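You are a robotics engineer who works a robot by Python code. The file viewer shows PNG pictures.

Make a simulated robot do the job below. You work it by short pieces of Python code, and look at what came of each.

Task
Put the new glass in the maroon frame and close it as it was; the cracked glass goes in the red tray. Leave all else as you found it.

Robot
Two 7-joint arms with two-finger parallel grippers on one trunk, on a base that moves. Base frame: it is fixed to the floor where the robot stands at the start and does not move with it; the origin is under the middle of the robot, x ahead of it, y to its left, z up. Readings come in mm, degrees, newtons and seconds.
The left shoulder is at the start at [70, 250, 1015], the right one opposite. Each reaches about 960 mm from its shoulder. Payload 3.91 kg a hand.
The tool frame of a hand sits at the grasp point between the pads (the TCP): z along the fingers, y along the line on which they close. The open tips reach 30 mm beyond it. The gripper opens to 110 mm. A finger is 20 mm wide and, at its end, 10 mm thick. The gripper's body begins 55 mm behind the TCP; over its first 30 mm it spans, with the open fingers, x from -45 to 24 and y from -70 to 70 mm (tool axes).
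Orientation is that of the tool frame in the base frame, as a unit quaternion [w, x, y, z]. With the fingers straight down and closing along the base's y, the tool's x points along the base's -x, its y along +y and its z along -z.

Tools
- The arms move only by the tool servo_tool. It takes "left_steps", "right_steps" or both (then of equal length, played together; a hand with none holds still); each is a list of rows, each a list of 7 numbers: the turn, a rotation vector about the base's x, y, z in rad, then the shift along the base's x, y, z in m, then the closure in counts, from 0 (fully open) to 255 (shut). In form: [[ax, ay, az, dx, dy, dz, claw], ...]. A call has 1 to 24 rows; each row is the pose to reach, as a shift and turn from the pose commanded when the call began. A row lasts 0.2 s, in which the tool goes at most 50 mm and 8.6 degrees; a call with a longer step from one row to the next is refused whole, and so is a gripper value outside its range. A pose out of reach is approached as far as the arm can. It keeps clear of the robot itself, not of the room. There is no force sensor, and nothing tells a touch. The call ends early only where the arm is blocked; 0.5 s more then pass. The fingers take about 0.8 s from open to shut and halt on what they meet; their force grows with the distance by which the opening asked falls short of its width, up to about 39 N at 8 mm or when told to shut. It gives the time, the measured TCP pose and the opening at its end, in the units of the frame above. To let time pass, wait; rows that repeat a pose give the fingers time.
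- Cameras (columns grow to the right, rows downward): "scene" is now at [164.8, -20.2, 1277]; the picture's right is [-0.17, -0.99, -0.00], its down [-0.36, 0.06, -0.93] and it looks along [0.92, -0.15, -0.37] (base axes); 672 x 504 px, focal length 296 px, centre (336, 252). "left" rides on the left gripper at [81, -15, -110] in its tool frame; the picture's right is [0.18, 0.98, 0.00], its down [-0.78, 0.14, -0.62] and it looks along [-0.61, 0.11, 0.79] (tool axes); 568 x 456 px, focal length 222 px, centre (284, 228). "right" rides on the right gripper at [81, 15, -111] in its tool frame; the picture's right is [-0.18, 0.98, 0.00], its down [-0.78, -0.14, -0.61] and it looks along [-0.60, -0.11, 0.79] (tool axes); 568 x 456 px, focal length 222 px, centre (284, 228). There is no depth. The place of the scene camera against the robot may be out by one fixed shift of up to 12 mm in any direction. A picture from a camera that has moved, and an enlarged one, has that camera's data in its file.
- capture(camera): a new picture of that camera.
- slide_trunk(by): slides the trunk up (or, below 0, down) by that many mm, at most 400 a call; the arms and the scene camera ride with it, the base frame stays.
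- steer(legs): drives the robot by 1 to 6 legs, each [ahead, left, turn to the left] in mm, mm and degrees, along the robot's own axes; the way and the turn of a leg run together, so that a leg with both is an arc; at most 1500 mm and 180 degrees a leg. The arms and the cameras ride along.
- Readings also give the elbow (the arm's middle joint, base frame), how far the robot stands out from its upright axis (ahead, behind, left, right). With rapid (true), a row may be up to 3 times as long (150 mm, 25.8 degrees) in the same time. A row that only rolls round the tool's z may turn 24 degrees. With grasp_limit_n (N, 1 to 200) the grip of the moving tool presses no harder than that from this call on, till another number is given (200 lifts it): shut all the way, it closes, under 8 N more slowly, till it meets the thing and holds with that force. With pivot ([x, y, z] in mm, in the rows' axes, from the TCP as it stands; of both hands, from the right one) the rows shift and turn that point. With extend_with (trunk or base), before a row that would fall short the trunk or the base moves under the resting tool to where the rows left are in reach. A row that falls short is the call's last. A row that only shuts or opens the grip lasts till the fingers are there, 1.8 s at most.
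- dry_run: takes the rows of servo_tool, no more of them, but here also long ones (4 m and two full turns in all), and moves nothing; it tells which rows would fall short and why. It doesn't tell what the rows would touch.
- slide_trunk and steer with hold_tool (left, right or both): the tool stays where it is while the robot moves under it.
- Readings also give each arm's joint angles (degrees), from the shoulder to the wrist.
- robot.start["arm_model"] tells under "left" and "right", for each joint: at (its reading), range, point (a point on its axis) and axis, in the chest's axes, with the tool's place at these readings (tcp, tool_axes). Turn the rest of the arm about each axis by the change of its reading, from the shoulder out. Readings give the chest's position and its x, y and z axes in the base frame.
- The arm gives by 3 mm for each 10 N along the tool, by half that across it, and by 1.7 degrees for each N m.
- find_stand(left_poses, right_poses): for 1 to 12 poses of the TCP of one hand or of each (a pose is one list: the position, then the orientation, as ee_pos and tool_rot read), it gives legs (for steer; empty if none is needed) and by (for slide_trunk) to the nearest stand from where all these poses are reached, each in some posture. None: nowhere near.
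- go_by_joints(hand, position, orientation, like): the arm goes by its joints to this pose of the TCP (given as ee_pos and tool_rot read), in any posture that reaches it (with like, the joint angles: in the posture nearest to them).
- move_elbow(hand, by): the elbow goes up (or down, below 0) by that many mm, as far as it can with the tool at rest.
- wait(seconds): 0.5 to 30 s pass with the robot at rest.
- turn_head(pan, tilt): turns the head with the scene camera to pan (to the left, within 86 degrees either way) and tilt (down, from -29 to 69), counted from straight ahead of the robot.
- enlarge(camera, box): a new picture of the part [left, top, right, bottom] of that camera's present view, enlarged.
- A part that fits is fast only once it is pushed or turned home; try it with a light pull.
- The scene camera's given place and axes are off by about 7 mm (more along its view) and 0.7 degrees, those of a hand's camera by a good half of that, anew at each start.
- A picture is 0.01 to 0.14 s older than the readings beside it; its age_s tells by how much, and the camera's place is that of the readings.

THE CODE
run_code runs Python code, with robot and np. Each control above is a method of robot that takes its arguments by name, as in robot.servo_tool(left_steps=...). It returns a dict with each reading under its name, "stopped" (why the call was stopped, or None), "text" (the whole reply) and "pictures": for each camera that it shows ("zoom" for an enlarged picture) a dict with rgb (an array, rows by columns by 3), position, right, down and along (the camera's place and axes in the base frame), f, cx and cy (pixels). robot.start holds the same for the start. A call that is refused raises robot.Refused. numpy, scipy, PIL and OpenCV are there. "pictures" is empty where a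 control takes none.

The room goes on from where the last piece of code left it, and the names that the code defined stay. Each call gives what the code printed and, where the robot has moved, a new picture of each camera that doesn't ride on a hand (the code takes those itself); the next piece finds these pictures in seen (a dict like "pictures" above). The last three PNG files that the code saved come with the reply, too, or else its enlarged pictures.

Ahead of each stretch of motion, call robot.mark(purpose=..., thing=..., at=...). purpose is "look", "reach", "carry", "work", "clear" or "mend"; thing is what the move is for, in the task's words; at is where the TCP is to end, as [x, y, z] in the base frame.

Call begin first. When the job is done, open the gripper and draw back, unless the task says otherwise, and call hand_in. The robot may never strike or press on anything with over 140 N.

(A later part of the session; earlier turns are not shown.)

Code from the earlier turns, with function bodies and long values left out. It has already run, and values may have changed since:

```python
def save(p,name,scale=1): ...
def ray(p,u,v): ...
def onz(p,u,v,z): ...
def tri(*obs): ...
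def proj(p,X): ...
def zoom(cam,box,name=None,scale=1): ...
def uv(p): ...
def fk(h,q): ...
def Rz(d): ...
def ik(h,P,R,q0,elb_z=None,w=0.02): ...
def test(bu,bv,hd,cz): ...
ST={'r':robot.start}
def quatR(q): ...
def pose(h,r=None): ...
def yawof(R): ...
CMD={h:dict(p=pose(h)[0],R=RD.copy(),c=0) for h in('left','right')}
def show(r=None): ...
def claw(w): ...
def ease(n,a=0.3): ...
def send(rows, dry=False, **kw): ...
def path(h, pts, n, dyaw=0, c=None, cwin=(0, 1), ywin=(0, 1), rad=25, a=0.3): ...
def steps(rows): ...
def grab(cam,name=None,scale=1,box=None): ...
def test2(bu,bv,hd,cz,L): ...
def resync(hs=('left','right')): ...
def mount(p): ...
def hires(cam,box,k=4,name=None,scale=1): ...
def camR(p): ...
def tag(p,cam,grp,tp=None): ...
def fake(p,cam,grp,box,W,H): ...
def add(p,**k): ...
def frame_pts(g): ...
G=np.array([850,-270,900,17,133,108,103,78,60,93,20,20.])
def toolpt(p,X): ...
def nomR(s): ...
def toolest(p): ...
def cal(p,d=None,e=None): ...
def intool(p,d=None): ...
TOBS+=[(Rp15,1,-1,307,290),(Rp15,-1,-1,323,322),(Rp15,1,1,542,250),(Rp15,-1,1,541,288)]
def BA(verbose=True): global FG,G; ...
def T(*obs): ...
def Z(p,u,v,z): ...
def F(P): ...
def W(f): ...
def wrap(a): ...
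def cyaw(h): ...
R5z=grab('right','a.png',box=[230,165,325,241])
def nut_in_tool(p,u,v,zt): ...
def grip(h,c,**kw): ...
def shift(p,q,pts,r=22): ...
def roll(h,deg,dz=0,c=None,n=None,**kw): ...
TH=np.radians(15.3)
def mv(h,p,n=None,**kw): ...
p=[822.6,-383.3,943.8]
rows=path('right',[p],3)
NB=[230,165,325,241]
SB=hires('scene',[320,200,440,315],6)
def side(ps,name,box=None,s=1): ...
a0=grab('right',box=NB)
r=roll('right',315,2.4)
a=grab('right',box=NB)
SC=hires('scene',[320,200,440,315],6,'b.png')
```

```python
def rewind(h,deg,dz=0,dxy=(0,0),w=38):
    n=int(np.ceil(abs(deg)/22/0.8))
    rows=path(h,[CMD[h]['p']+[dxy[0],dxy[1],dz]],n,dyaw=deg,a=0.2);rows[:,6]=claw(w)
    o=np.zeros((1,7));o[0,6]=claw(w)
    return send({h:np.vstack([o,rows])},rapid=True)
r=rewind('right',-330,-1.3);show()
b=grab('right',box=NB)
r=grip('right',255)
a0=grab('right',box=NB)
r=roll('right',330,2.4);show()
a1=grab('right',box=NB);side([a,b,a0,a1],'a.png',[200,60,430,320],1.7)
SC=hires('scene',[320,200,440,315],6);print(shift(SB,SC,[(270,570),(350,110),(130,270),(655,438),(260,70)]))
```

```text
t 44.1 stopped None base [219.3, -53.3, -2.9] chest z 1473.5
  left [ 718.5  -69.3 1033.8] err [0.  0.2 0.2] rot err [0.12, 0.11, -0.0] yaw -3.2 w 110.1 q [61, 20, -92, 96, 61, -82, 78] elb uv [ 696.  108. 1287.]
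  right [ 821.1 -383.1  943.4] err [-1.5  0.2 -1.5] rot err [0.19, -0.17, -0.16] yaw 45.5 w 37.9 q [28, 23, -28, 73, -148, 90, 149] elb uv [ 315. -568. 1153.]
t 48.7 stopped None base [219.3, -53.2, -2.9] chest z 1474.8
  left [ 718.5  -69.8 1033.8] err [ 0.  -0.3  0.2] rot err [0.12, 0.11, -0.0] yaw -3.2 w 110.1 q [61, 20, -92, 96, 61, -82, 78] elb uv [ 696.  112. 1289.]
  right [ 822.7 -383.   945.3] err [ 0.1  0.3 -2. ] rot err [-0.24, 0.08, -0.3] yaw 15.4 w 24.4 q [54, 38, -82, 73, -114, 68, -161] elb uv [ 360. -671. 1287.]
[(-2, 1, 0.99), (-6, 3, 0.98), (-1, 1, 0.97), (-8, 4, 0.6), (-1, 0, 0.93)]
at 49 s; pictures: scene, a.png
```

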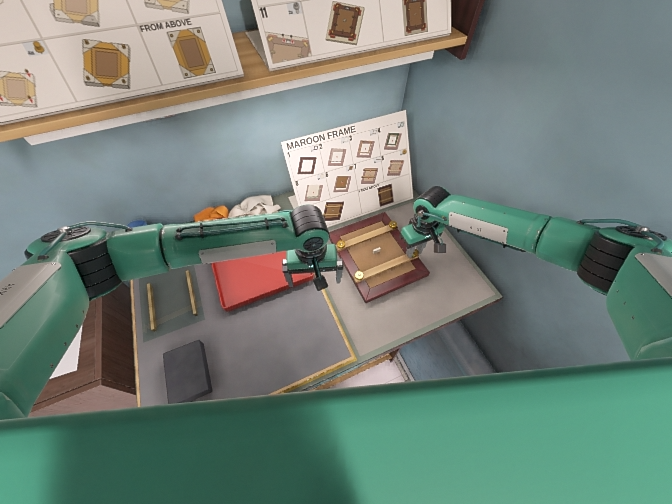

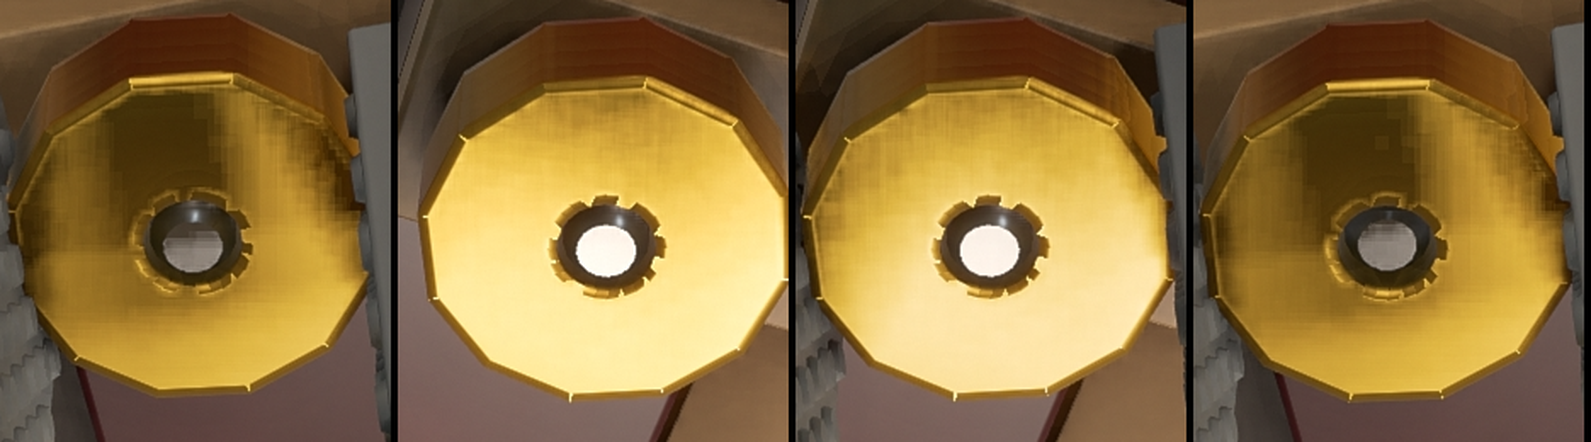

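```python
END=[a,a1]
def stroke(h,deg=330,bias=1.5,box=NB,dxy=(0,0)):
    rise=abs(deg)/360*1.0
    rewind(h,-deg,-bias,dxy)
    b=grab(h,box=box);grip(h,255);a0=grab(h,box=box);z0=pose(h)[0][2]
    roll(h,deg,rise+bias);a1=grab(h,box=box)
    print('z after close',z0,'end',pose(h)[0],'cmd',CMD[h]['p'],'cam z',a0['position'][2],a1['position'][2],'w',ST['r'][h+'_gripper_width'],'elb',uv(ST['r'][h+'_elbow']).round())
    return b,a0,a1
b,a0,a1=stroke('right');END.append(a1)
side([END[-2],a0,a1],'a.png',[120,0,450,320],1.5)
```

```text
z after close 945.6 end [ 822.5 -382.9  948. ] cmd [ 822.6 -383.3  948.2] cam z 1056.2 1057.4 w 24.5 elb [ 357. -677. 1289.]
at 58 s; pictures: scene, a.png
```

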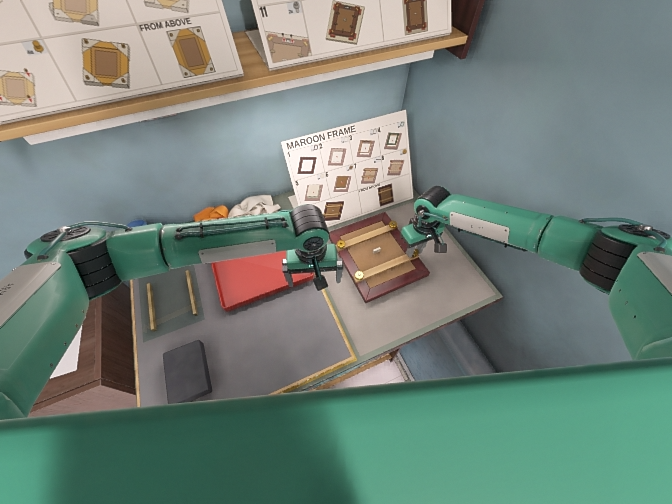

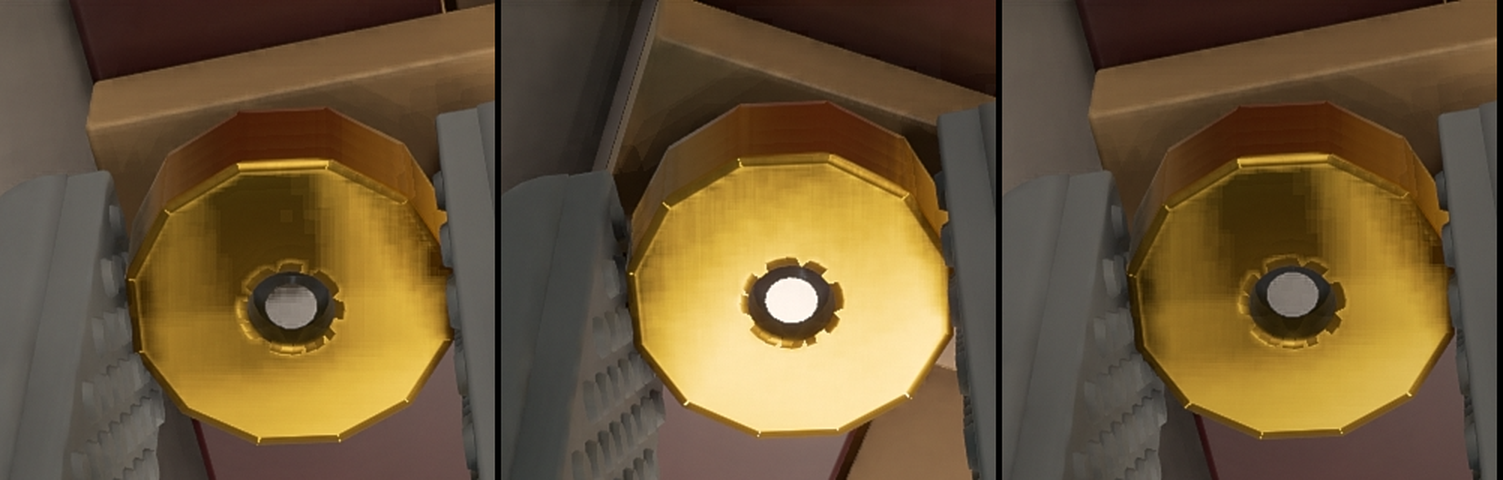

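```python
b,a0,a1=stroke('right');END.append(a1)
side([END[-2],a0,a1],'a.png',[120,0,450,320],1.5)
```

```text
z after close 946.5 end [ 822.8 -383.2  950.2] cmd [ 822.6 -383.3  949.1] cam z 1056.9 1058.4 w 23.3 elb [ 358. -681. 1288.]
at 68 s; pictures: scene, a.png
```

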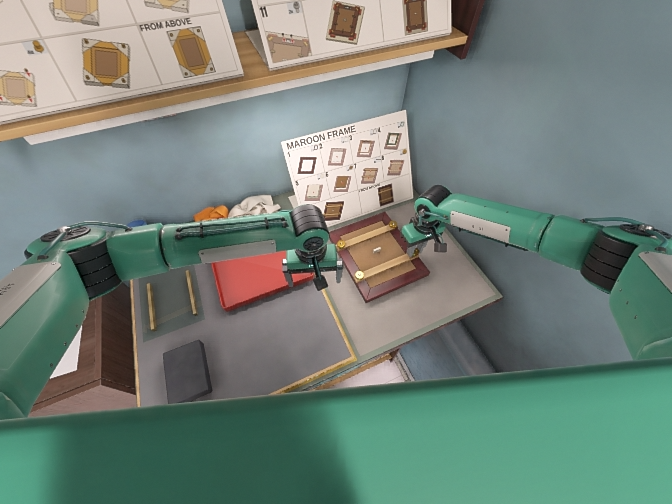

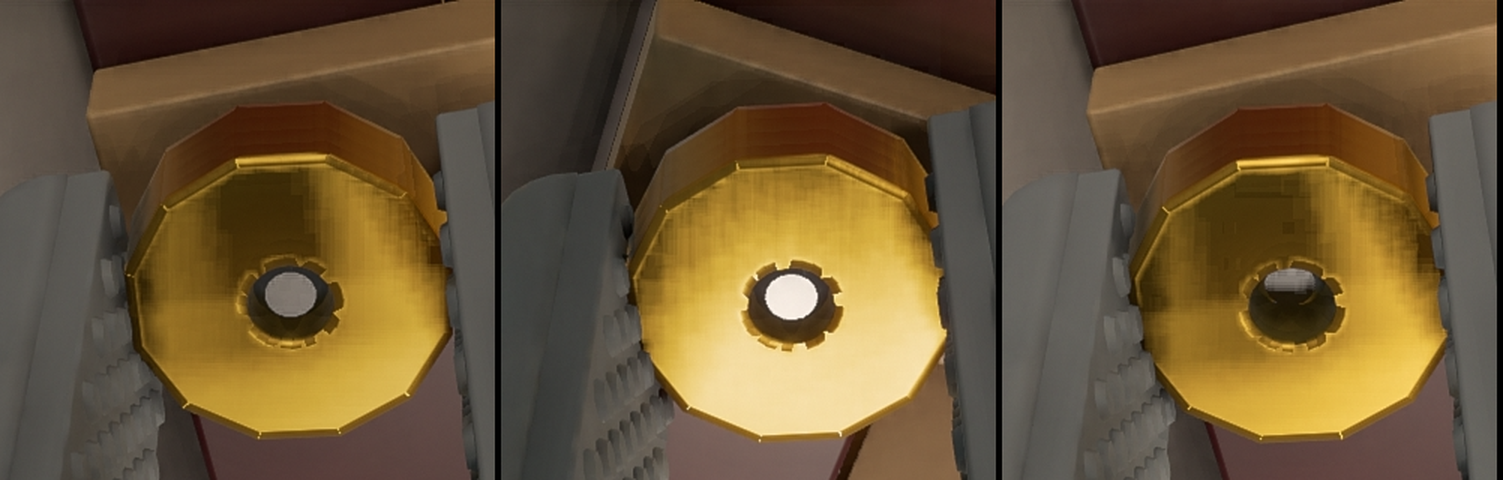

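```python
def xy(u,v,z): return np.array([u*np.cos(TH)-v*np.sin(TH),u*np.sin(TH)+v*np.cos(TH),z])
PARK={'NR':xy(578,-480,0),'FR':xy(578,-385,0),'NL':xy(620,-335,0),'FL':xy(680,-335,0)}
p0=CMD['right']['p'].copy();t=PARK['NR']
robot.mark(purpose='carry',thing='near right nut to the paper',at=[t[0],t[1],913])
rows=path('right',[p0+[0,0,45],[t[0],t[1],p0[2]+35],[t[0],t[1],922]],16,dyaw=-180,ywin=(0.12,0.85),rad=22);print(steps(rows),send({'right':rows},dry=True))
r=send({'right':rows},rapid=True);show()
a=grab('right','a.png',box=[200,120,390,272])
s=grab('scene','b.png',box=[350,215,462,310])
```

```text
(np.float64(22.1), np.float64(22.0)) every row is in reach
t 71.8 stopped None base [219.3, -53.3, -2.9] chest z 1472.7
  left [ 718.4  -69.4 1033.8] err [-0.1  0.1  0.2] rot err [0.12, 0.11, -0.0] yaw -3.2 w 110.1 q [61, 20, -92, 96, 61, -82, 78] elb uv [ 695.  108. 1290.]
  right [ 683.5 -309.8  922.3] err [-0.7  0.7  0.3] rot err [-0.02, 0.11, 0.17] yaw -164.1 w 23.3 q [28, 40, -61, 97, -136, 80, 30] elb uv [ 257. -650. 1195.]
at 72 s; pictures: scene, a.png, b.png
```

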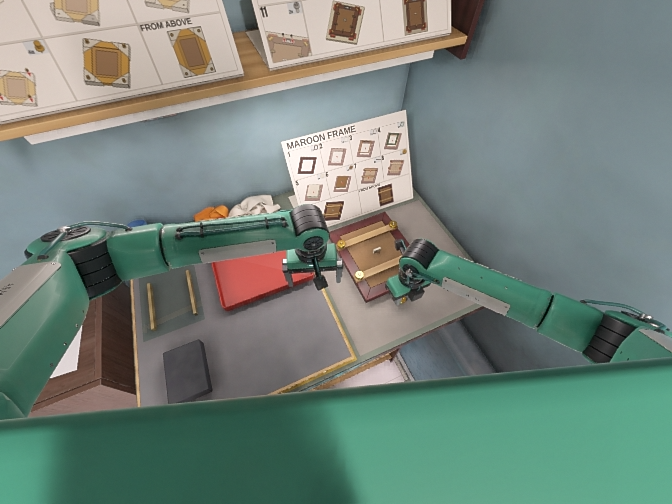

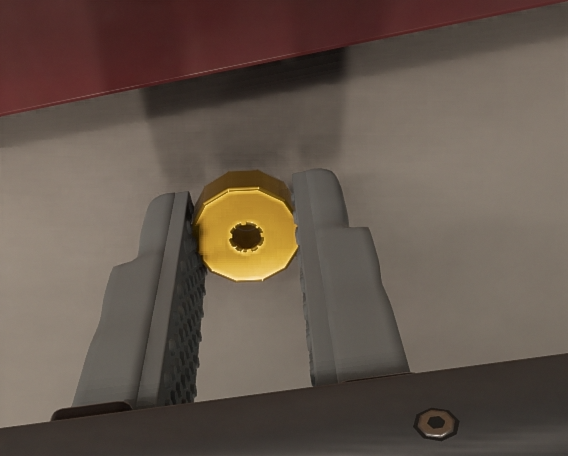

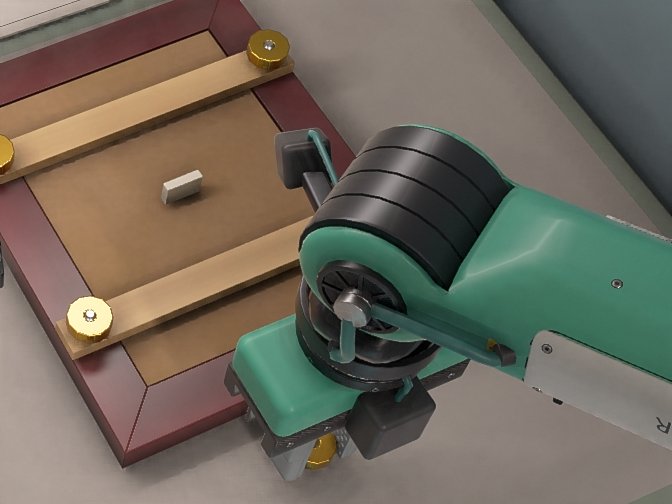

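```python
l=grab('left');c=proj(cal(l),CMD['right']['p']-[0,0,27]);print(c)
l=grab('left','a.png',box=[max(0,c[0]-47),c[1]-38,max(0,c[0]-47)+95,c[1]+38])
l=grab('left','b.png',1.5)
```

```text
[24.6 71.4]
at 72 s; pictures: a.png, b.png
```

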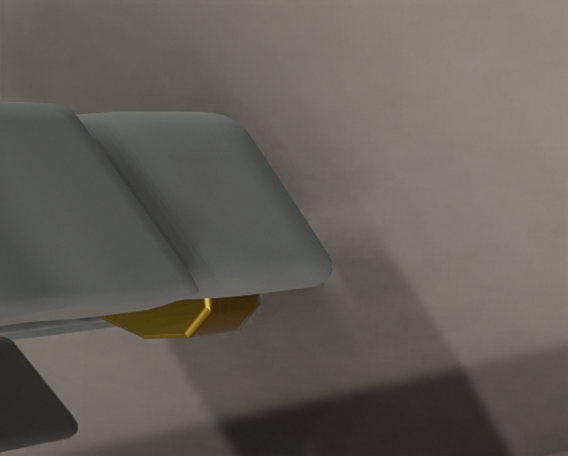

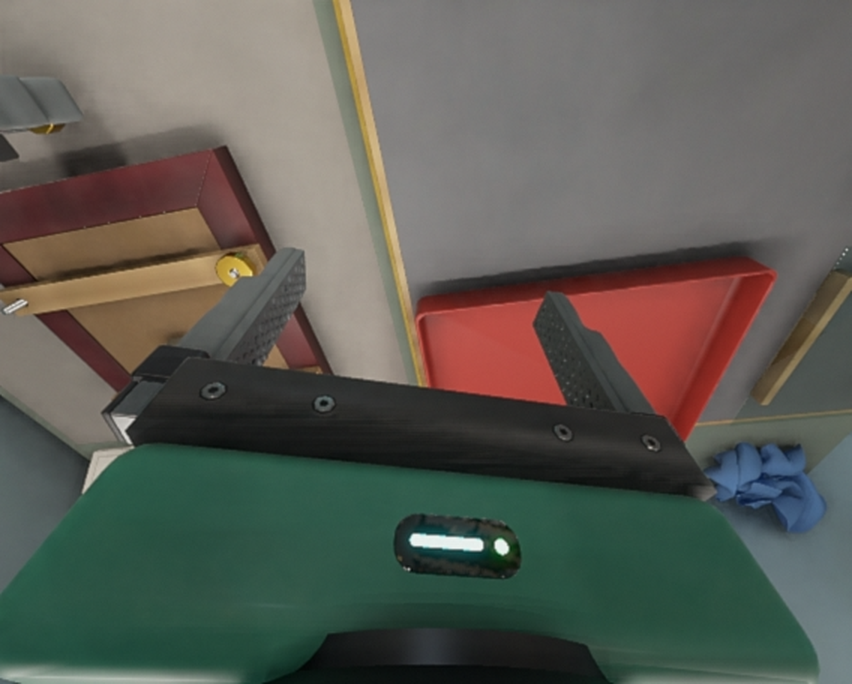

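```python
r=mv('right',[t[0],t[1],913],3);show();a0=grab('right',box=NB)
robot.mark(purpose='clear',thing='near right nut',at=[t[0],t[1],913])
r=grip('right',claw(38));a1=grab('right',box=NB);side([a0,a1],'a.png',[120,0,450,320],1.5)
FP=frame_pts(G);sFR=FP['sFR'];sNL=FP['sNL']
p0=CMD['right']['p'].copy()
rr=path('right',[p0+[0,0,75],[sFR[0],sFR[1],990],[sFR[0],sFR[1],965]],18,dyaw=-145,ywin=(0.1,1),rad=40)
rl=path('left',[[sNL[0],sNL[1],1000],[sNL[0],sNL[1],965]],13,dyaw=-220,c=claw(38),rad=40);rl=np.vstack([np.zeros((5,7)),rl])
print(steps(rr),steps(rl));print(send({'right':rr,'left':rl},dry=True))
```

```text
t 72.7 stopped None base [219.3, -53.3, -2.9] chest z 1472.7
  left [ 718.4  -69.4 1033.8] err [-0.1  0.1  0.2] rot err [0.12, 0.11, -0.0] yaw -3.2 w 110.1 q [61, 20, -92, 96, 61, -82, 78] elb uv [ 695.  108. 1290.]
  right [ 684.6 -310.8  914.4] err [ 0.4 -0.3  1.4] rot err [-0.02, 0.11, 0.17] yaw -164.1 w 23.3 q [28, 39, -61, 95, -136, 78, 30] elb uv [ 255. -645. 1193.]
(np.float64(26.8), np.float64(12.8)) (np.float64(19.0), np.float64(24.2))
every row is in reach
at 73 s; pictures: scene, a.png
```

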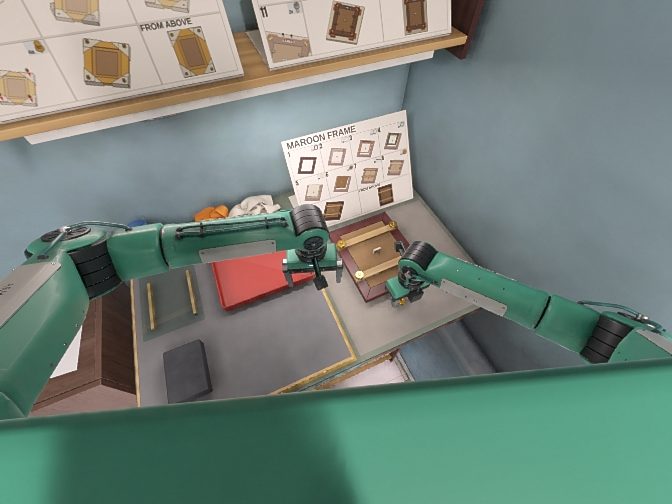

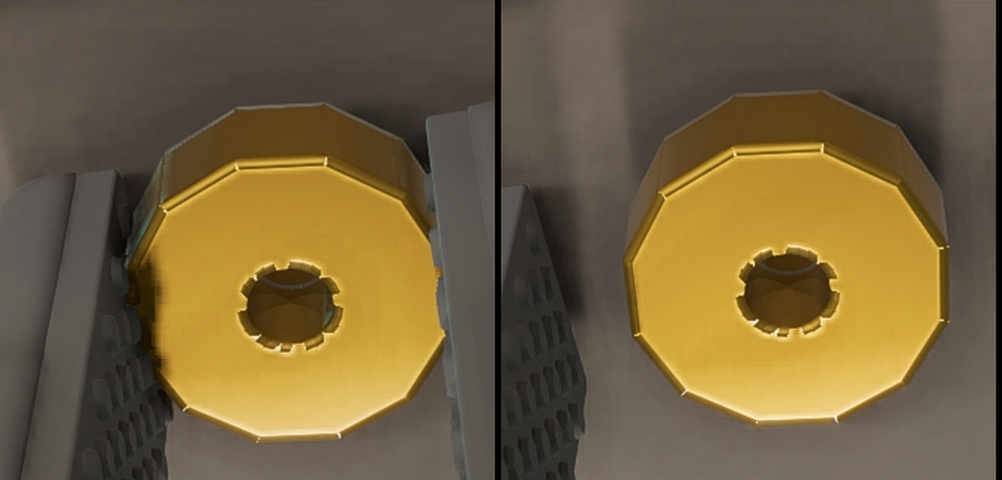

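```python
L6=grab('left','c.png',box=[0,165,95,241]);L6['grp']='l6'
robot.mark(purpose='reach',thing='far right and near left nuts of the maroon frame',at=[sFR[0],sFR[1],943])
r=send({'right':rr,'left':rl},rapid=True);show();print([l for l in r['text'].split('\n') if 'allow' in l])
R7=hires('right',[0,0,568,290],2,'a.png');R7['grp']='r7';L7=hires('left',[0,0,568,290],2,'b.png');L7['grp']='l7'
```

```text
t 78.3 stopped None base [219.3, -53.3, -2.9] chest z 1475.8
  left [ 766.9 -199.8  965.7] err [-0.5  1.6  0.7] rot err [-0.32, 0.13, 0.03] yaw 136.8 w 38.0 q [69, -5, -111, 62, 79, -64, -147] elb uv [ 672.  -62. 1327.]
  right [ 939.8 -347.2  966.2] err [-1.2 -0.2  1.2] rot err [0.25, -0.26, -0.03] yaw 50.7 w 38.1 q [48, 13, -38, 42, -145, 82, 140] elb uv [ 445. -538. 1228.]
["left joints allow a turn about the tool's z of: [20.0, -340.0]", "right joints allow a turn about the tool's z of: [40.0, -320.0]"]
at 78 s; pictures: scene, c.png, a.png, b.png
```

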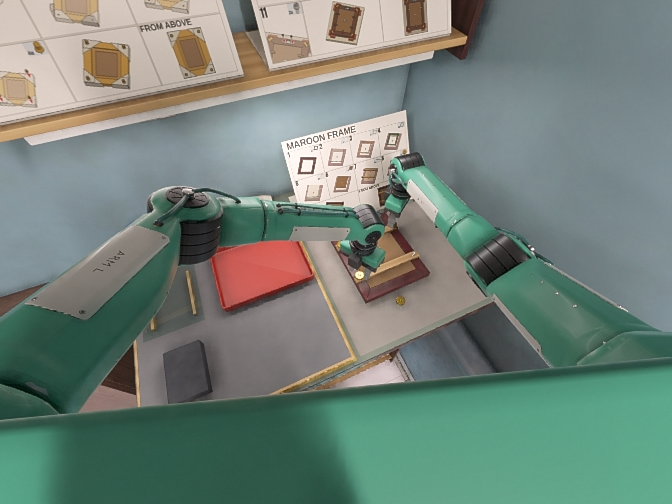

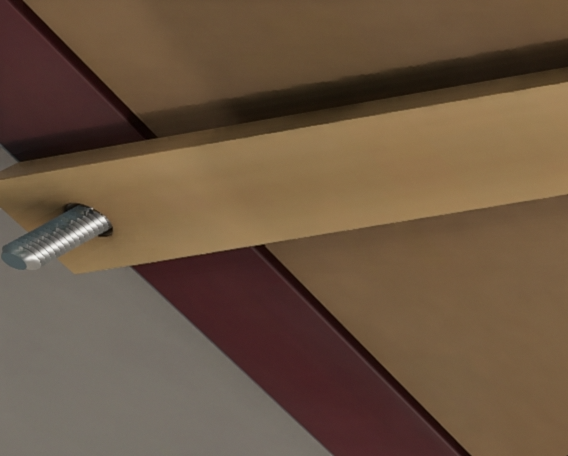

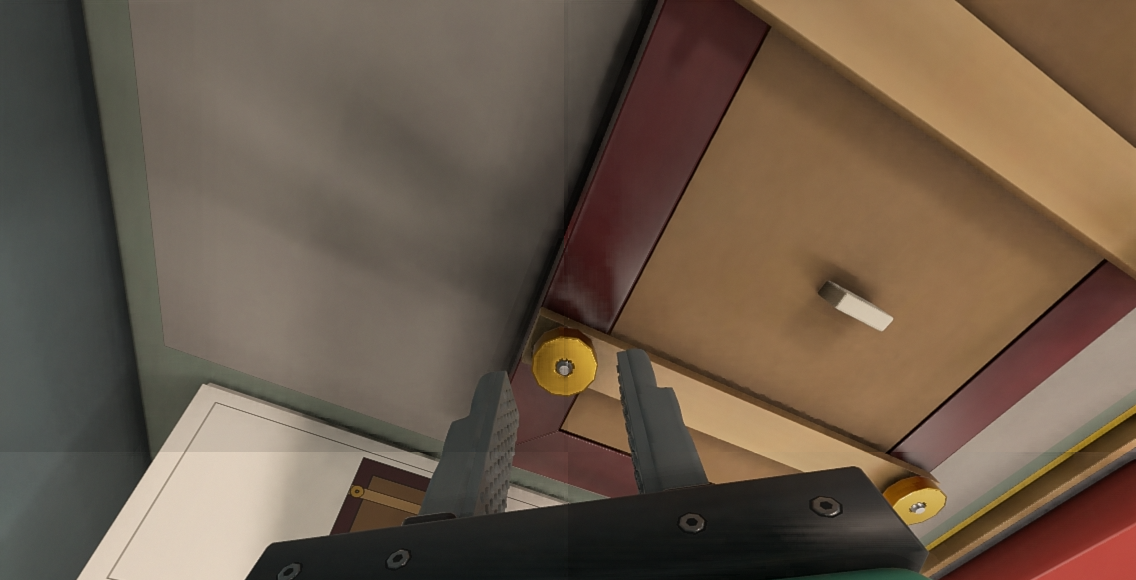

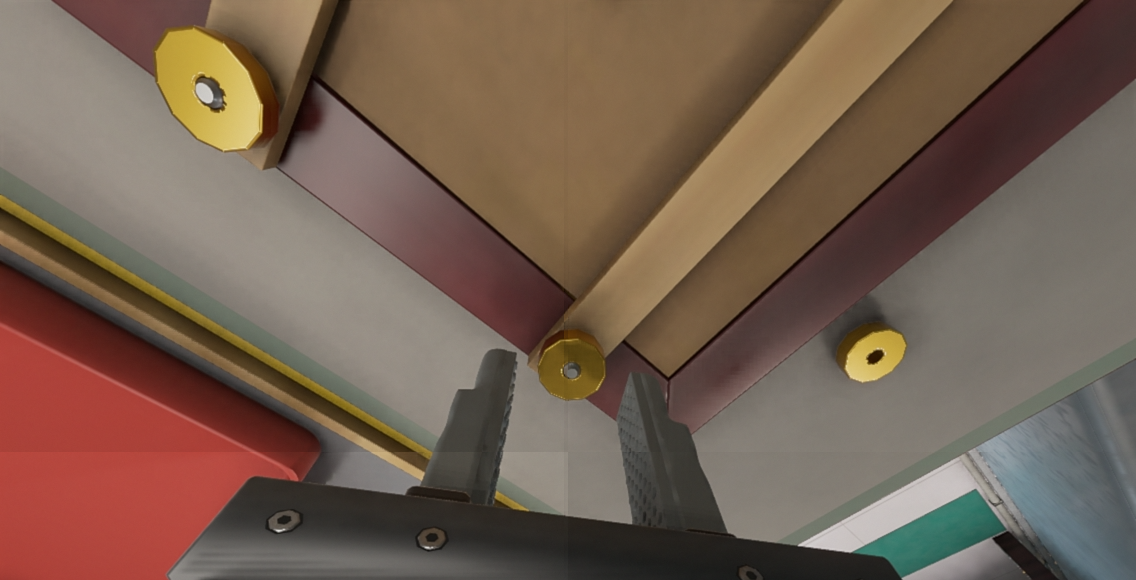

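```python
R7z=grab('right',box=[235,150,330,226]);R7z['grp']='r7';L7z=grab('left',box=[240,150,335,226]);L7z['grp']='l7'
side([R7z,L7z],'a.png')
s=FP['sNR'];print([(z,proj(cal(L6),[s[0],s[1],z]).round()) for z in(924.7,913,911,909,907)])
print(proj(cal(R7z),sFR),proj(cal(L7z),sNL))
```

```text
[(924.7, array([ 22., 260.])), (913, array([ 80., 228.])), (911, array([ 89., 223.])), (909, array([ 99., 217.])), (907, array([108., 212.]))]
[281.6 217.9] [269.5 216. ]
at 78 s; pictures: a.png
```

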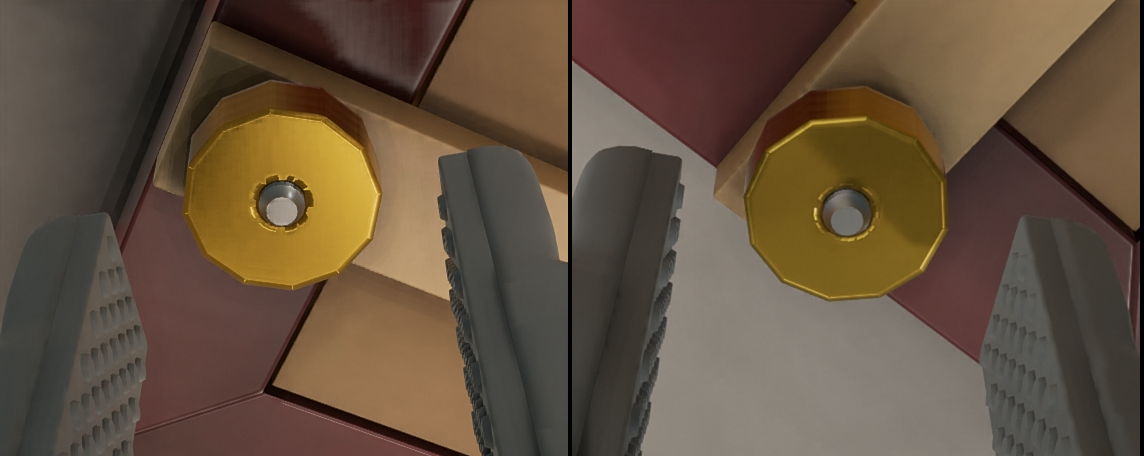

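```python
add(R7z,sFR=(281,211),iFR=(264,392));add(L7z,sNL=(846-572,220));add(L7,sFL=(204,92),iNL=(669,379));add(R7,sFL=(920,510));add(L6,sNR=(14,261));add(R5z,sNR=(310,220))
TOBS+=[(L7z,1,-1,682-572,155),(L7z,1,1,1023-572,216),(L7z,-1,1,980-572,356),(R7z,1,-1,107,213),(R7z,1,1,439,156),(R7z,-1,-1,147,350)]
X=BA(False);FP=frame_pts(G);print({k:FP[k] for k in('sNR','sNL','sFR','sFL')})
for p in (R7,L7z,R7z): q=cal(p);print('true',q['P'],'cmd',p['cp'],'read',p['tp'])
pn=grab('left',box=[390,138,485,214]);pn['E']=L7z['E'];sn=grab('scene',box=[372,280,428,322])
side([pn,sn],'a.png')
```

```text
rms 0.5453849127975663 G [853.97, -274.44, 901.21, 16.81, 134.2, 109.33, 104.21, 79.46, 61.93, 94.79, 23.68, 20.75] sd [0.32, 0.29, 1.58, 0.08]
FG [9.8, -0.12, 30.81, 0.74, 23.24, 25.14, 45.78, -62.91] [0.09, 0.28, 1.53, 0.13, 0.56, 0.27, 0.52, 1.57]
scene [2.09, 3.81, -3.18, 0.2, 0.04, -0.14]
left [-0.49, 1.56, 5.58, -0.27, 0.01, -0.15]
right [0.42, 2.95, -0.25, -0.25, 0.18, 0.03]
{'sNR': array([ 822.1, -383.1,  924.9]), 'sNL': array([ 767.3, -201.6,  924.9]), 'sFR': array([ 940.7, -347.3,  924.9]), 'sFL': array([ 885.8, -165.8,  924.9])}
true [ 940.7 -346.4  965.9] cmd [ 941. -347.  965.] read [ 939.8 -347.2  966.2]
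true [ 767.6 -200.5  965.2] cmd [ 767.4 -201.4  965. ] read [ 766.9 -199.8  965.7]
true [ 940.7 -346.4  965.9] cmd [ 941. -347.  965.] read [ 939.8 -347.2  966.2]
at 78 s; pictures: a.png
```

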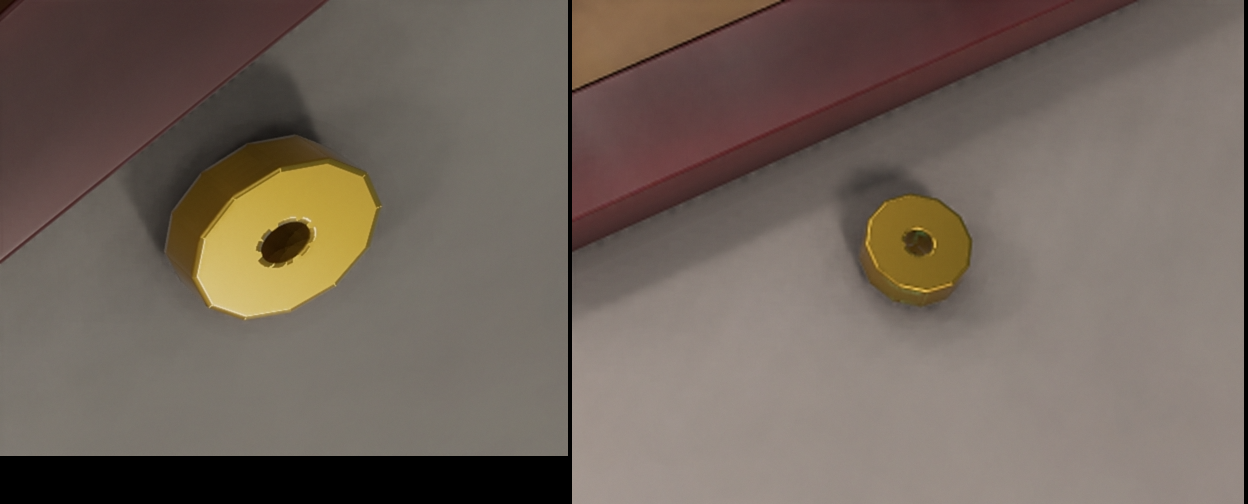

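```python
print(T((pn,286,242),(sn,919-572,242)),PARK['NR'],Z(pn,286,242,889.3),Z(pn,286,242,893))
robot.mark(purpose='reach',thing='far right and near left nuts of the maroon frame',at=[940.9,-347.6,943])
rr=path('right',[[940.9,-347.8,943]],4,dyaw=-12);rl=path('left',[[767.2,-202.1,943]],4,dyaw=-8)
r=send({'right':rr,'left':rl});show()
BOX={'right':NB,'left':[243,165,338,241]}
ar=grab('right',box=BOX['right']);al=grab('left',box=BOX['left']);side([al,ar],'a.png')
print(proj(intool(al),[0,0,18.1]),proj(intool(ar),[0,0,18.1])+[572,0])
full={h:path(h,[CMD[h]['p']+[0,0,1]],19,dyaw=325,a=0.2) for h in CMD};print(send(full,dry=True))
```

```text
(array([ 685.2, -310.2,  890.6]), [0.3, 0.3]) [ 684.2 -310.5    0. ] [ 684.2 -310.4  889.3] [ 687.2 -309.   893. ]
t 79.6 stopped None base [219.3, -53.3, -2.9] chest z 1475.8
  left [ 766.1 -200.5  944.4] err [-1.1  1.6  1.4] rot err [-0.11, 0.31, 0.13] yaw 128.9 w 38.0 q [67, -6, -112, 58, 79, -62, -156] elb uv [ 664.  -67. 1311.]
  right [ 940.8 -346.7  944.1] err [-0.1  1.1  1.1] rot err [-0.15, 0.07, 0.09] yaw 38.8 w 38.1 q [49, 11, -36, 37, -146, 78, 150] elb uv [ 457. -527. 1230.]
[249.6 228.2] [886.9 221.9]
every row is in reach
at 80 s; pictures: scene, a.png
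```

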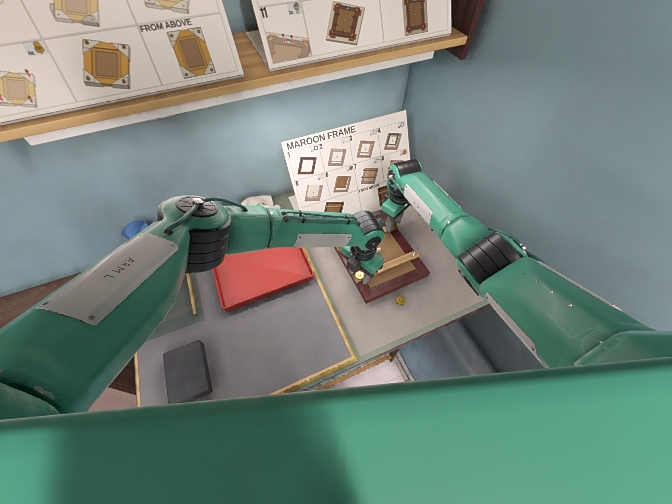

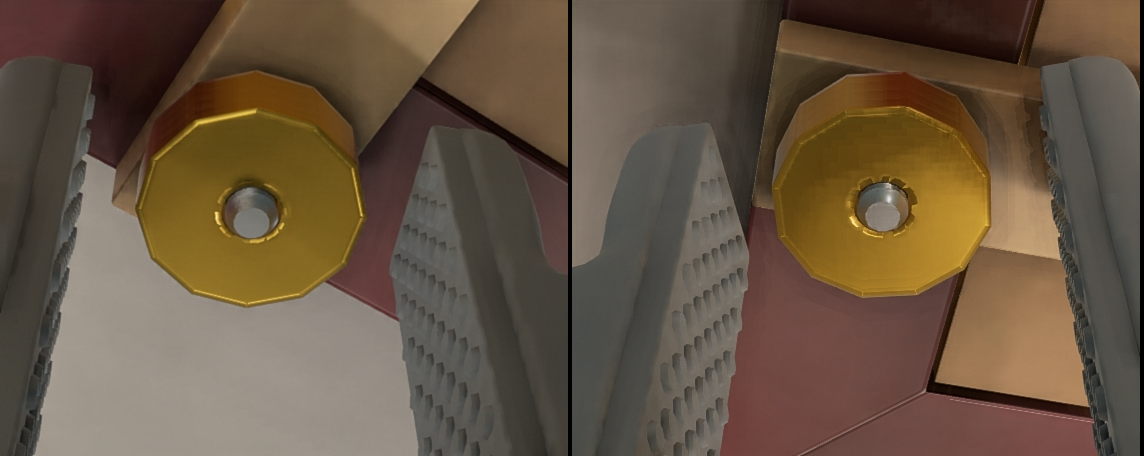

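```python
def both_grip(hs,c,**kw): return send({h:[[0,0,0,0,0,0,c]] for h in hs},**kw)
def turn(hs,deg,dz,pre=None,**kw):
    n=int(np.ceil(abs(deg)/22/0.8));R={}
    for h in hs:
        rows=path(h,[CMD[h]['p']+[0,0,dz]],n,dyaw=deg,a=0.2)
        if pre is not None:
            rows[:,6]=pre;o=np.zeros((1,7));o[0,6]=pre;rows=np.vstack([o,rows])
        R[h]=rows
    r=send(R,rapid=True,**kw)
    if r['stopped']: raise RuntimeError(r['stopped'])
    return r
HS2=('left','right')
robot.mark(purpose='work',thing='far right and near left nuts: unscrew',at=[940.9,-347.8,947])
both_grip(HS2,255);a0=[grab(h,box=BOX[h]) for h in HS2]
turn(HS2,325,0.9);show();a1=[grab(h,box=BOX[h]) for h in HS2]
side([a0[0],a1[0],a0[1],a1[1]],'a.png',[110,40,450,330],1.1)
```

```text
t 84.2 stopped None base [219.3, -53.3, -2.9] chest z 1475.6
  left [ 766.1 -202.7  944.2] err [-1.1 -0.6  0.3] rot err [0.16, 0.17, 0.02] yaw 93.8 w 23.2 q [51, -4, -82, 58, 51, -78, 161] elb uv [ 621.  -40. 1223.]
  right [ 941.2 -348.1  944.1] err [ 0.3 -0.3  0.2] rot err [0.11, 0.12, -0.15] yaw 3.6 w 23.2 q [58, 17, -73, 37, -114, 70, -167] elb uv [ 464. -568. 1273.]
at 84 s; pictures: scene, a.png
```

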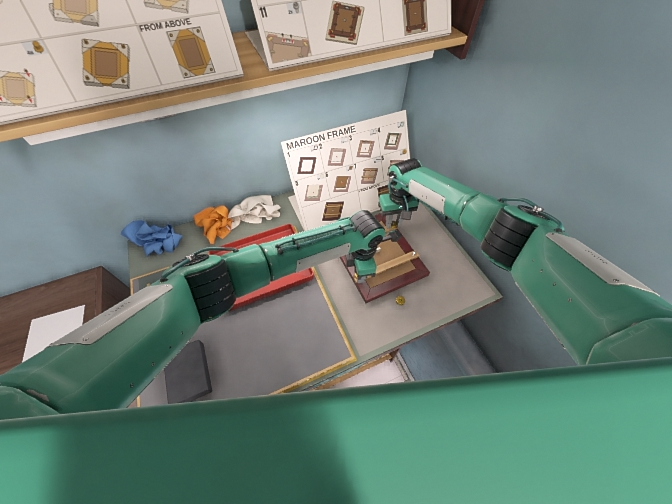

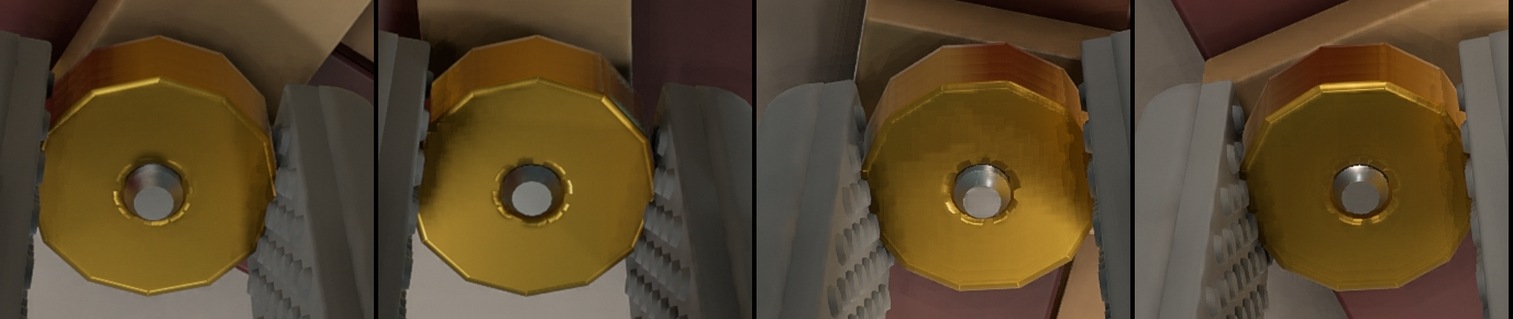

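```python
for k in range(3):
    turn(HS2,-325,0,pre=claw(38));both_grip(HS2,255);a0=[grab(h,box=BOX[h]) for h in HS2]
    turn(HS2,325,0.9+(1.2 if k==2 else 0));a1=[grab(h,box=BOX[h]) for h in HS2]
    print(k,[ST['r'][h+'_gripper_width'] for h in HS2],[(pose(h)[0]-CMD[h]['p']).round(1) for h in HS2])
show()
side([a0[0],a1[0],a0[1],a1[1]],'a.png',[110,40,450,330],1.1)
```

```text
0 [23.1, 23.0] [array([-1.1, -0.4, -0.1]), array([-0.2,  0.6,  0.6])]
1 [23.2, 23.2] [array([0.1, 1.3, 1.8]), array([1. , 0.6, 1.1])]
2 [23.2, 23.0] [array([ 1.9, -0.3, -0.4]), array([-0.1,  0.7, -0.4])]
t 112.6 stopped None base [219.3, -53.3, -2.9] chest z 1474.8
  left [ 769.1 -202.4  947.4] err [ 1.9 -0.3 -0.4] rot err [0.0, 0.0, 0.26] yaw 94.1 w 23.2 q [52, -4, -84, 59, 53, -78, 162] elb uv [ 627.  -40. 1231.]
  right [ 940.8 -347.1  947.4] err [-0.1  0.7 -0.4] rot err [0.23, 0.12, 0.2] yaw 3.9 w 23.0 q [58, 18, -73, 38, -114, 70, -167] elb uv [ 466. -572. 1275.]
at 113 s; pictures: scene, a.png
```

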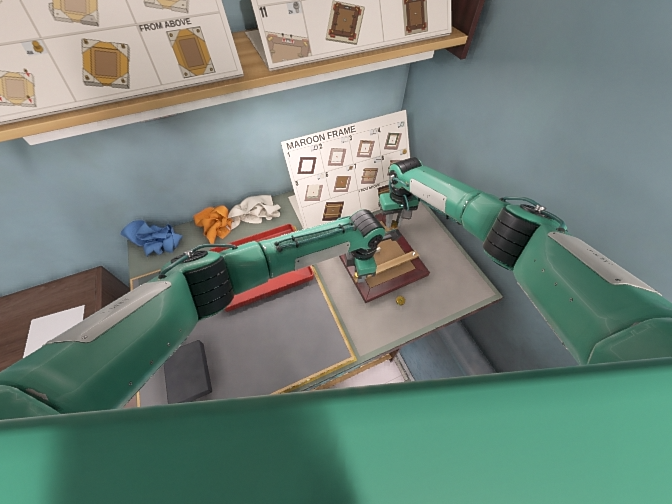

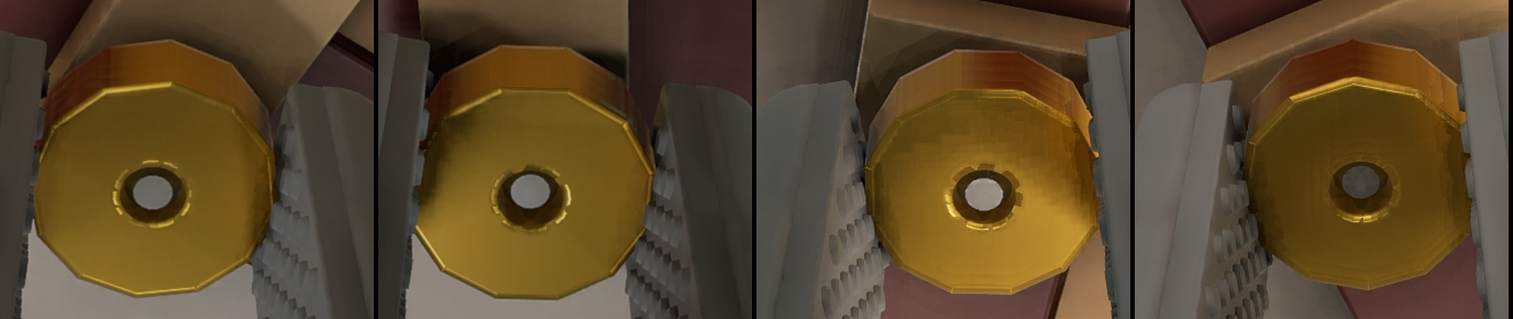

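```python
turn(HS2,-325,-1.2,pre=claw(38));both_grip(HS2,255);a0=[grab(h,box=BOX[h]) for h in HS2]
turn(HS2,325,0.9+1.8);a1=[grab(h,box=BOX[h]) for h in HS2]
show()
side([a0[0],a1[0],a0[1],a1[1]],'a.png',[110,40,450,330],1.1)
```

```text
t 122.1 stopped None base [219.3, -53.3, -2.9] chest z 1475.2
  left [ 766.4 -201.5  950.8] err [-0.8  0.6  1.5] rot err [0.32, 0.17, 0.34] yaw 94.1 w 23.1 q [52, -4, -84, 59, 53, -78, 162] elb uv [ 624.  -39. 1231.]
  right [ 940.6 -346.9  949.2] err [-0.3  0.9 -0.1] rot err [0.12, -0.23, -0.26] yaw 3.4 w 23.1 q [58, 18, -74, 39, -114, 70, -166] elb uv [ 466. -576. 1275.]
at 122 s; pictures: scene, a.png
```

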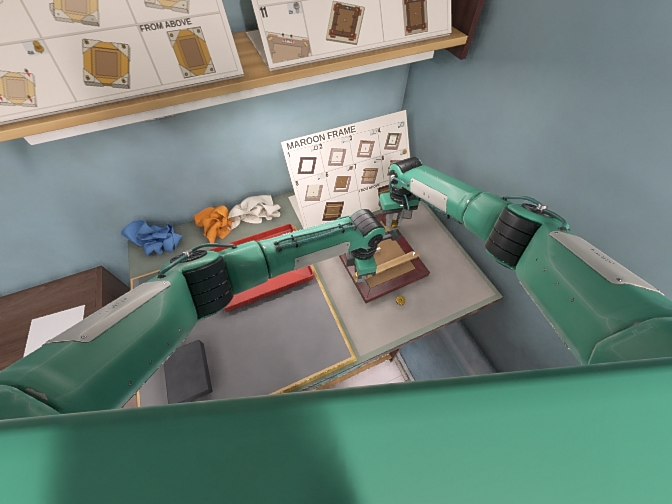

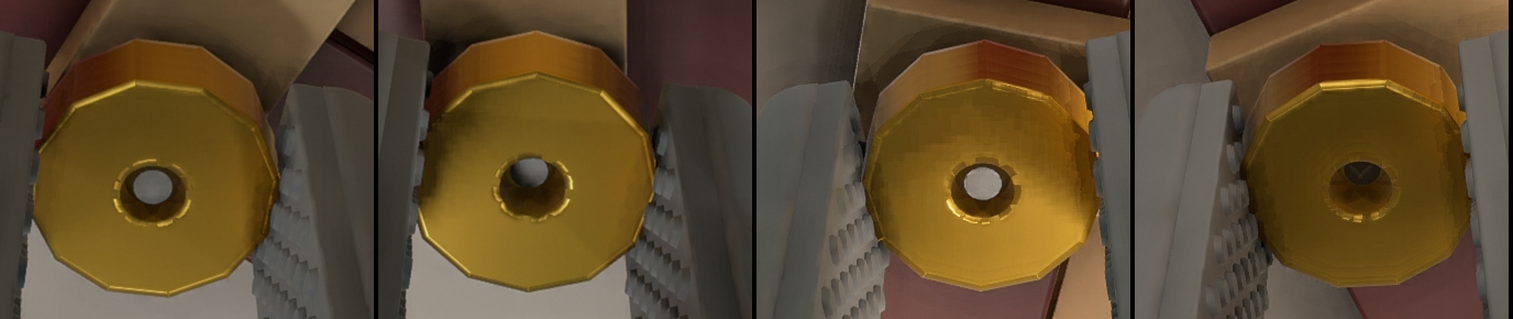

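```python
PARK['NL']=xy(650,-335,0);PARK['FR']=xy(578,-425,0)
pl=CMD['left']['p'].copy();pr=CMD['right']['p'].copy();t=PARK['NL']
rl=path('left',[pl+[0,0,38],[t[0],t[1],pl[2]+30],[t[0],t[1],912]],12,dyaw=wrap(105.3-180-cyaw('left')) if False else -79+(-0),rad=18,ywin=(0.2,0.75))
rr=path('right',[pr+[0,0,40]],12);rr[:5]=path('right',[pr+[0,0,40]],5);rr[5:]=rr[4]
# pads face along the bench's depth when the left hand comes down beside the frame
rl=path('left',[pl+[0,0,38],[t[0],t[1],pl[2]+30],[t[0],t[1],912]],15,dyaw=-167,rad=18,ywin=(0.12,0.85))
rr=np.vstack([rr,np.tile(rr[-1],(3,1))])
print(steps(rl),send({'left':rl,'right':rr},dry=True))
robot.mark(purpose='carry',thing='near left nut to the paper',at=[t[0],t[1],912])
r=send({'left':rl,'right':rr},rapid=True);show()
a0=grab('left',box=BOX['left']);b=grab('right',box=BOX['right']);side([a0,b],'a.png')
```

```text
(np.float64(15.7), np.float64(21.8)) every row is in reach
t 125.3 stopped None base [219.3, -53.3, -2.9] chest z 1474.2
  left [ 715.2 -151.7  912. ] err [-0.2 -0.1  0. ] rot err [0.25, -0.04, -0.21] yaw -73.4 w 23.1 q [62, 3, -110, 72, 66, -63, 10] elb uv [ 674.   -4. 1278.]
  right [ 939.9 -348.4  989.7] err [-1.  -0.6  0.4] rot err [0.12, -0.23, -0.26] yaw 3.4 w 23.1 q [60, 22, -74, 47, -113, 74, -162] elb uv [ 455. -600. 1292.]
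at 125 s; pictures: scene, a.png
```

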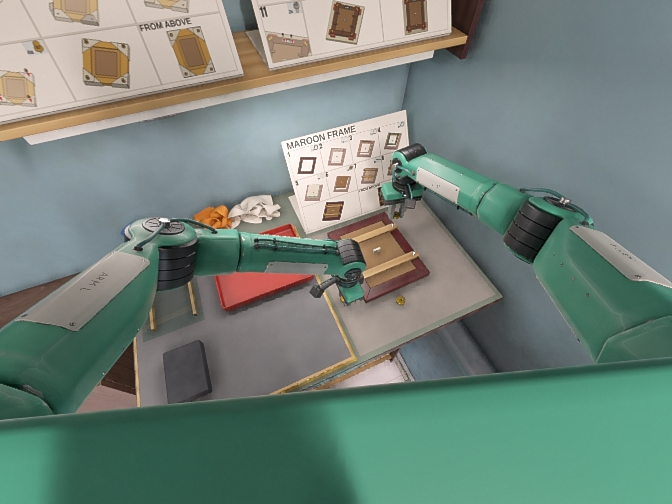

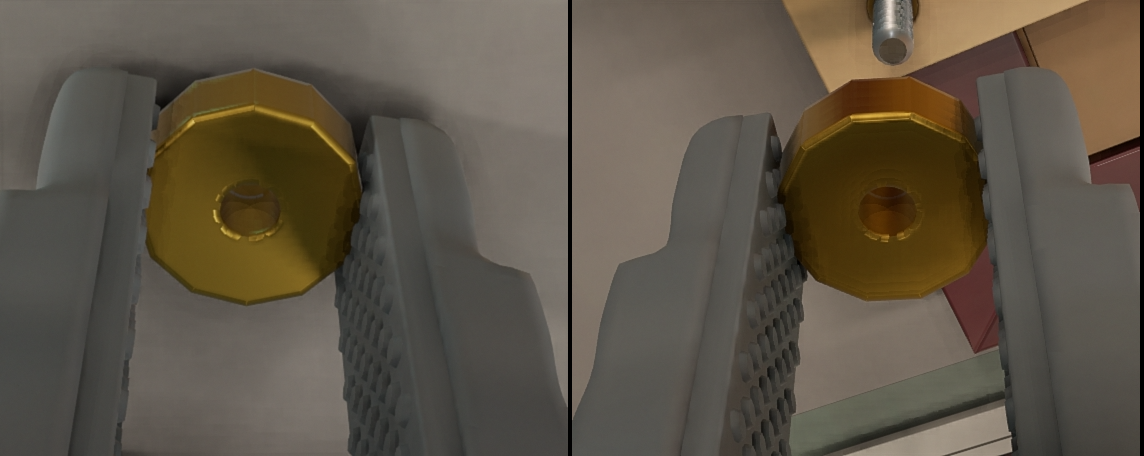

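```python
robot.mark(purpose='clear',thing='near left nut',at=list(xy(700,-150,1000)))
grip('left',claw(38));a1=grab('left',box=BOX['left'])
pl=CMD['left']['p'].copy();pr=CMD['right']['p'].copy();t=PARK['FR']
rl=path('left',[pl+[0,0,70],xy(700,-150,1000)],10,rad=40);rl=np.vstack([rl,np.tile(rl[-1],(8,1))])
rr=path('right',[[t[0],t[1],985],[t[0],t[1],912]],16,dyaw=wrap(-164.3-cyaw('right')),rad=40,ywin=(0,0.85));rr=np.vstack([np.tile([0,0,0,0,0,0,255],(2,1)),rr])
print(steps(rl),steps(rr),send({'left':rl,'right':rr},dry=True))
robot.mark(purpose='carry',thing='far right nut to the paper',at=[t[0],t[1],912])
r=send({'left':rl,'right':rr},rapid=True);show()
b0=grab('right',box=NB)
robot.mark(purpose='clear',thing='far right nut',at=[t[0],t[1],912])
grip('right',claw(38));b1=grab('right',box=NB)
side([a0,a1,b0,b1],'a.png',[110,40,450,330],1.1)
sFL=FP['sFL'];pr=CMD['right']['p'].copy()
rr=path('right',[pr+[0,0,70],[sFL[0],sFL[1],985],[sFL[0],sFL[1],960]],13,dyaw=-125,rad=35,ywin=(0.15,1));print(steps(rr),send({'right':rr},dry=True))
```

```text
(np.float64(35.7), np.float64(0.0)) (np.float64(30.8), np.float64(17.6)) every row is in reach
t 130.4 stopped None base [219.3, -53.3, -2.9] chest z 1474.0
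  left [ 714.2   40.6 1001.2] err [-0.6  0.6  1.2] rot err [-0.07, -0.09, -0.12] yaw -73.3 w 37.9 q [72, 32, -111, 102, 66, -65, 8] elb uv [ 719.  185. 1357.]
  right [ 668.6 -256.8  911.7] err [-1.1  0.6 -0.3] rot err [-0.27, 0.31, 0.28] yaw -164.0 w 23.1 q [21, 31, -53, 97, -145, 86, 29] elb uv [ 251. -595. 1149.]
(np.float64(34.0), np.float64(16.2)) every row is in reach
at 131 s; pictures: scene, a.png
```

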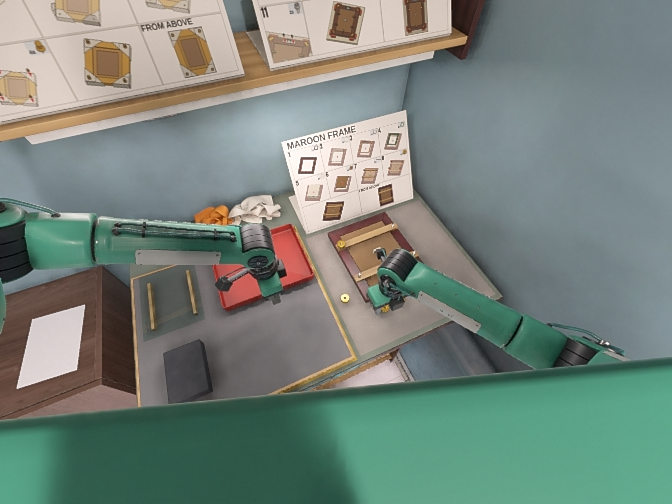

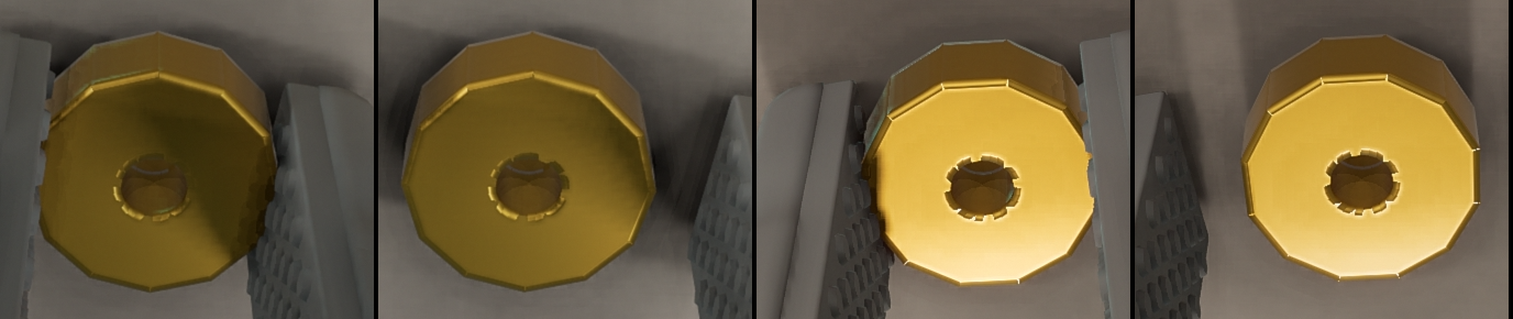

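```python
robot.mark(purpose='reach',thing='far left nut of the maroon frame',at=[sFL[0],sFL[1],943])
r=send({'right':rr},rapid=True);show();print([l for l in r['text'].split('\n') if 'allow' in l])
R8z=grab('right','a.png',box=[235,150,330,226]);print(proj(cal(R8z),sFL),cal(R8z)['P'])
```

```text
t 133.9 stopped None base [219.3, -53.3, -2.9] chest z 1475.0
  left [ 713.7   41.5 1001.5] err [-1.1  1.5  1.5] rot err [-0.07, -0.09, -0.12] yaw -73.3 w 37.9 q [72, 32, -111, 102, 66, -65, 9] elb uv [ 717.  181. 1359.]
  right [ 886.9 -164.7  961.1] err [1.1 1.1 1.1] rot err [0.03, 0.16, -0.24] yaw 70.5 w 37.8 q [45, 6, -51, 55, -143, 85, 141] elb uv [ 452. -485. 1200.]
["right joints allow a turn about the tool's z of: [40.0, -320.0]"]
[287.5 230.1] [ 886.5 -165.3  961.2]
at 134 s; pictures: scene, a.png
```

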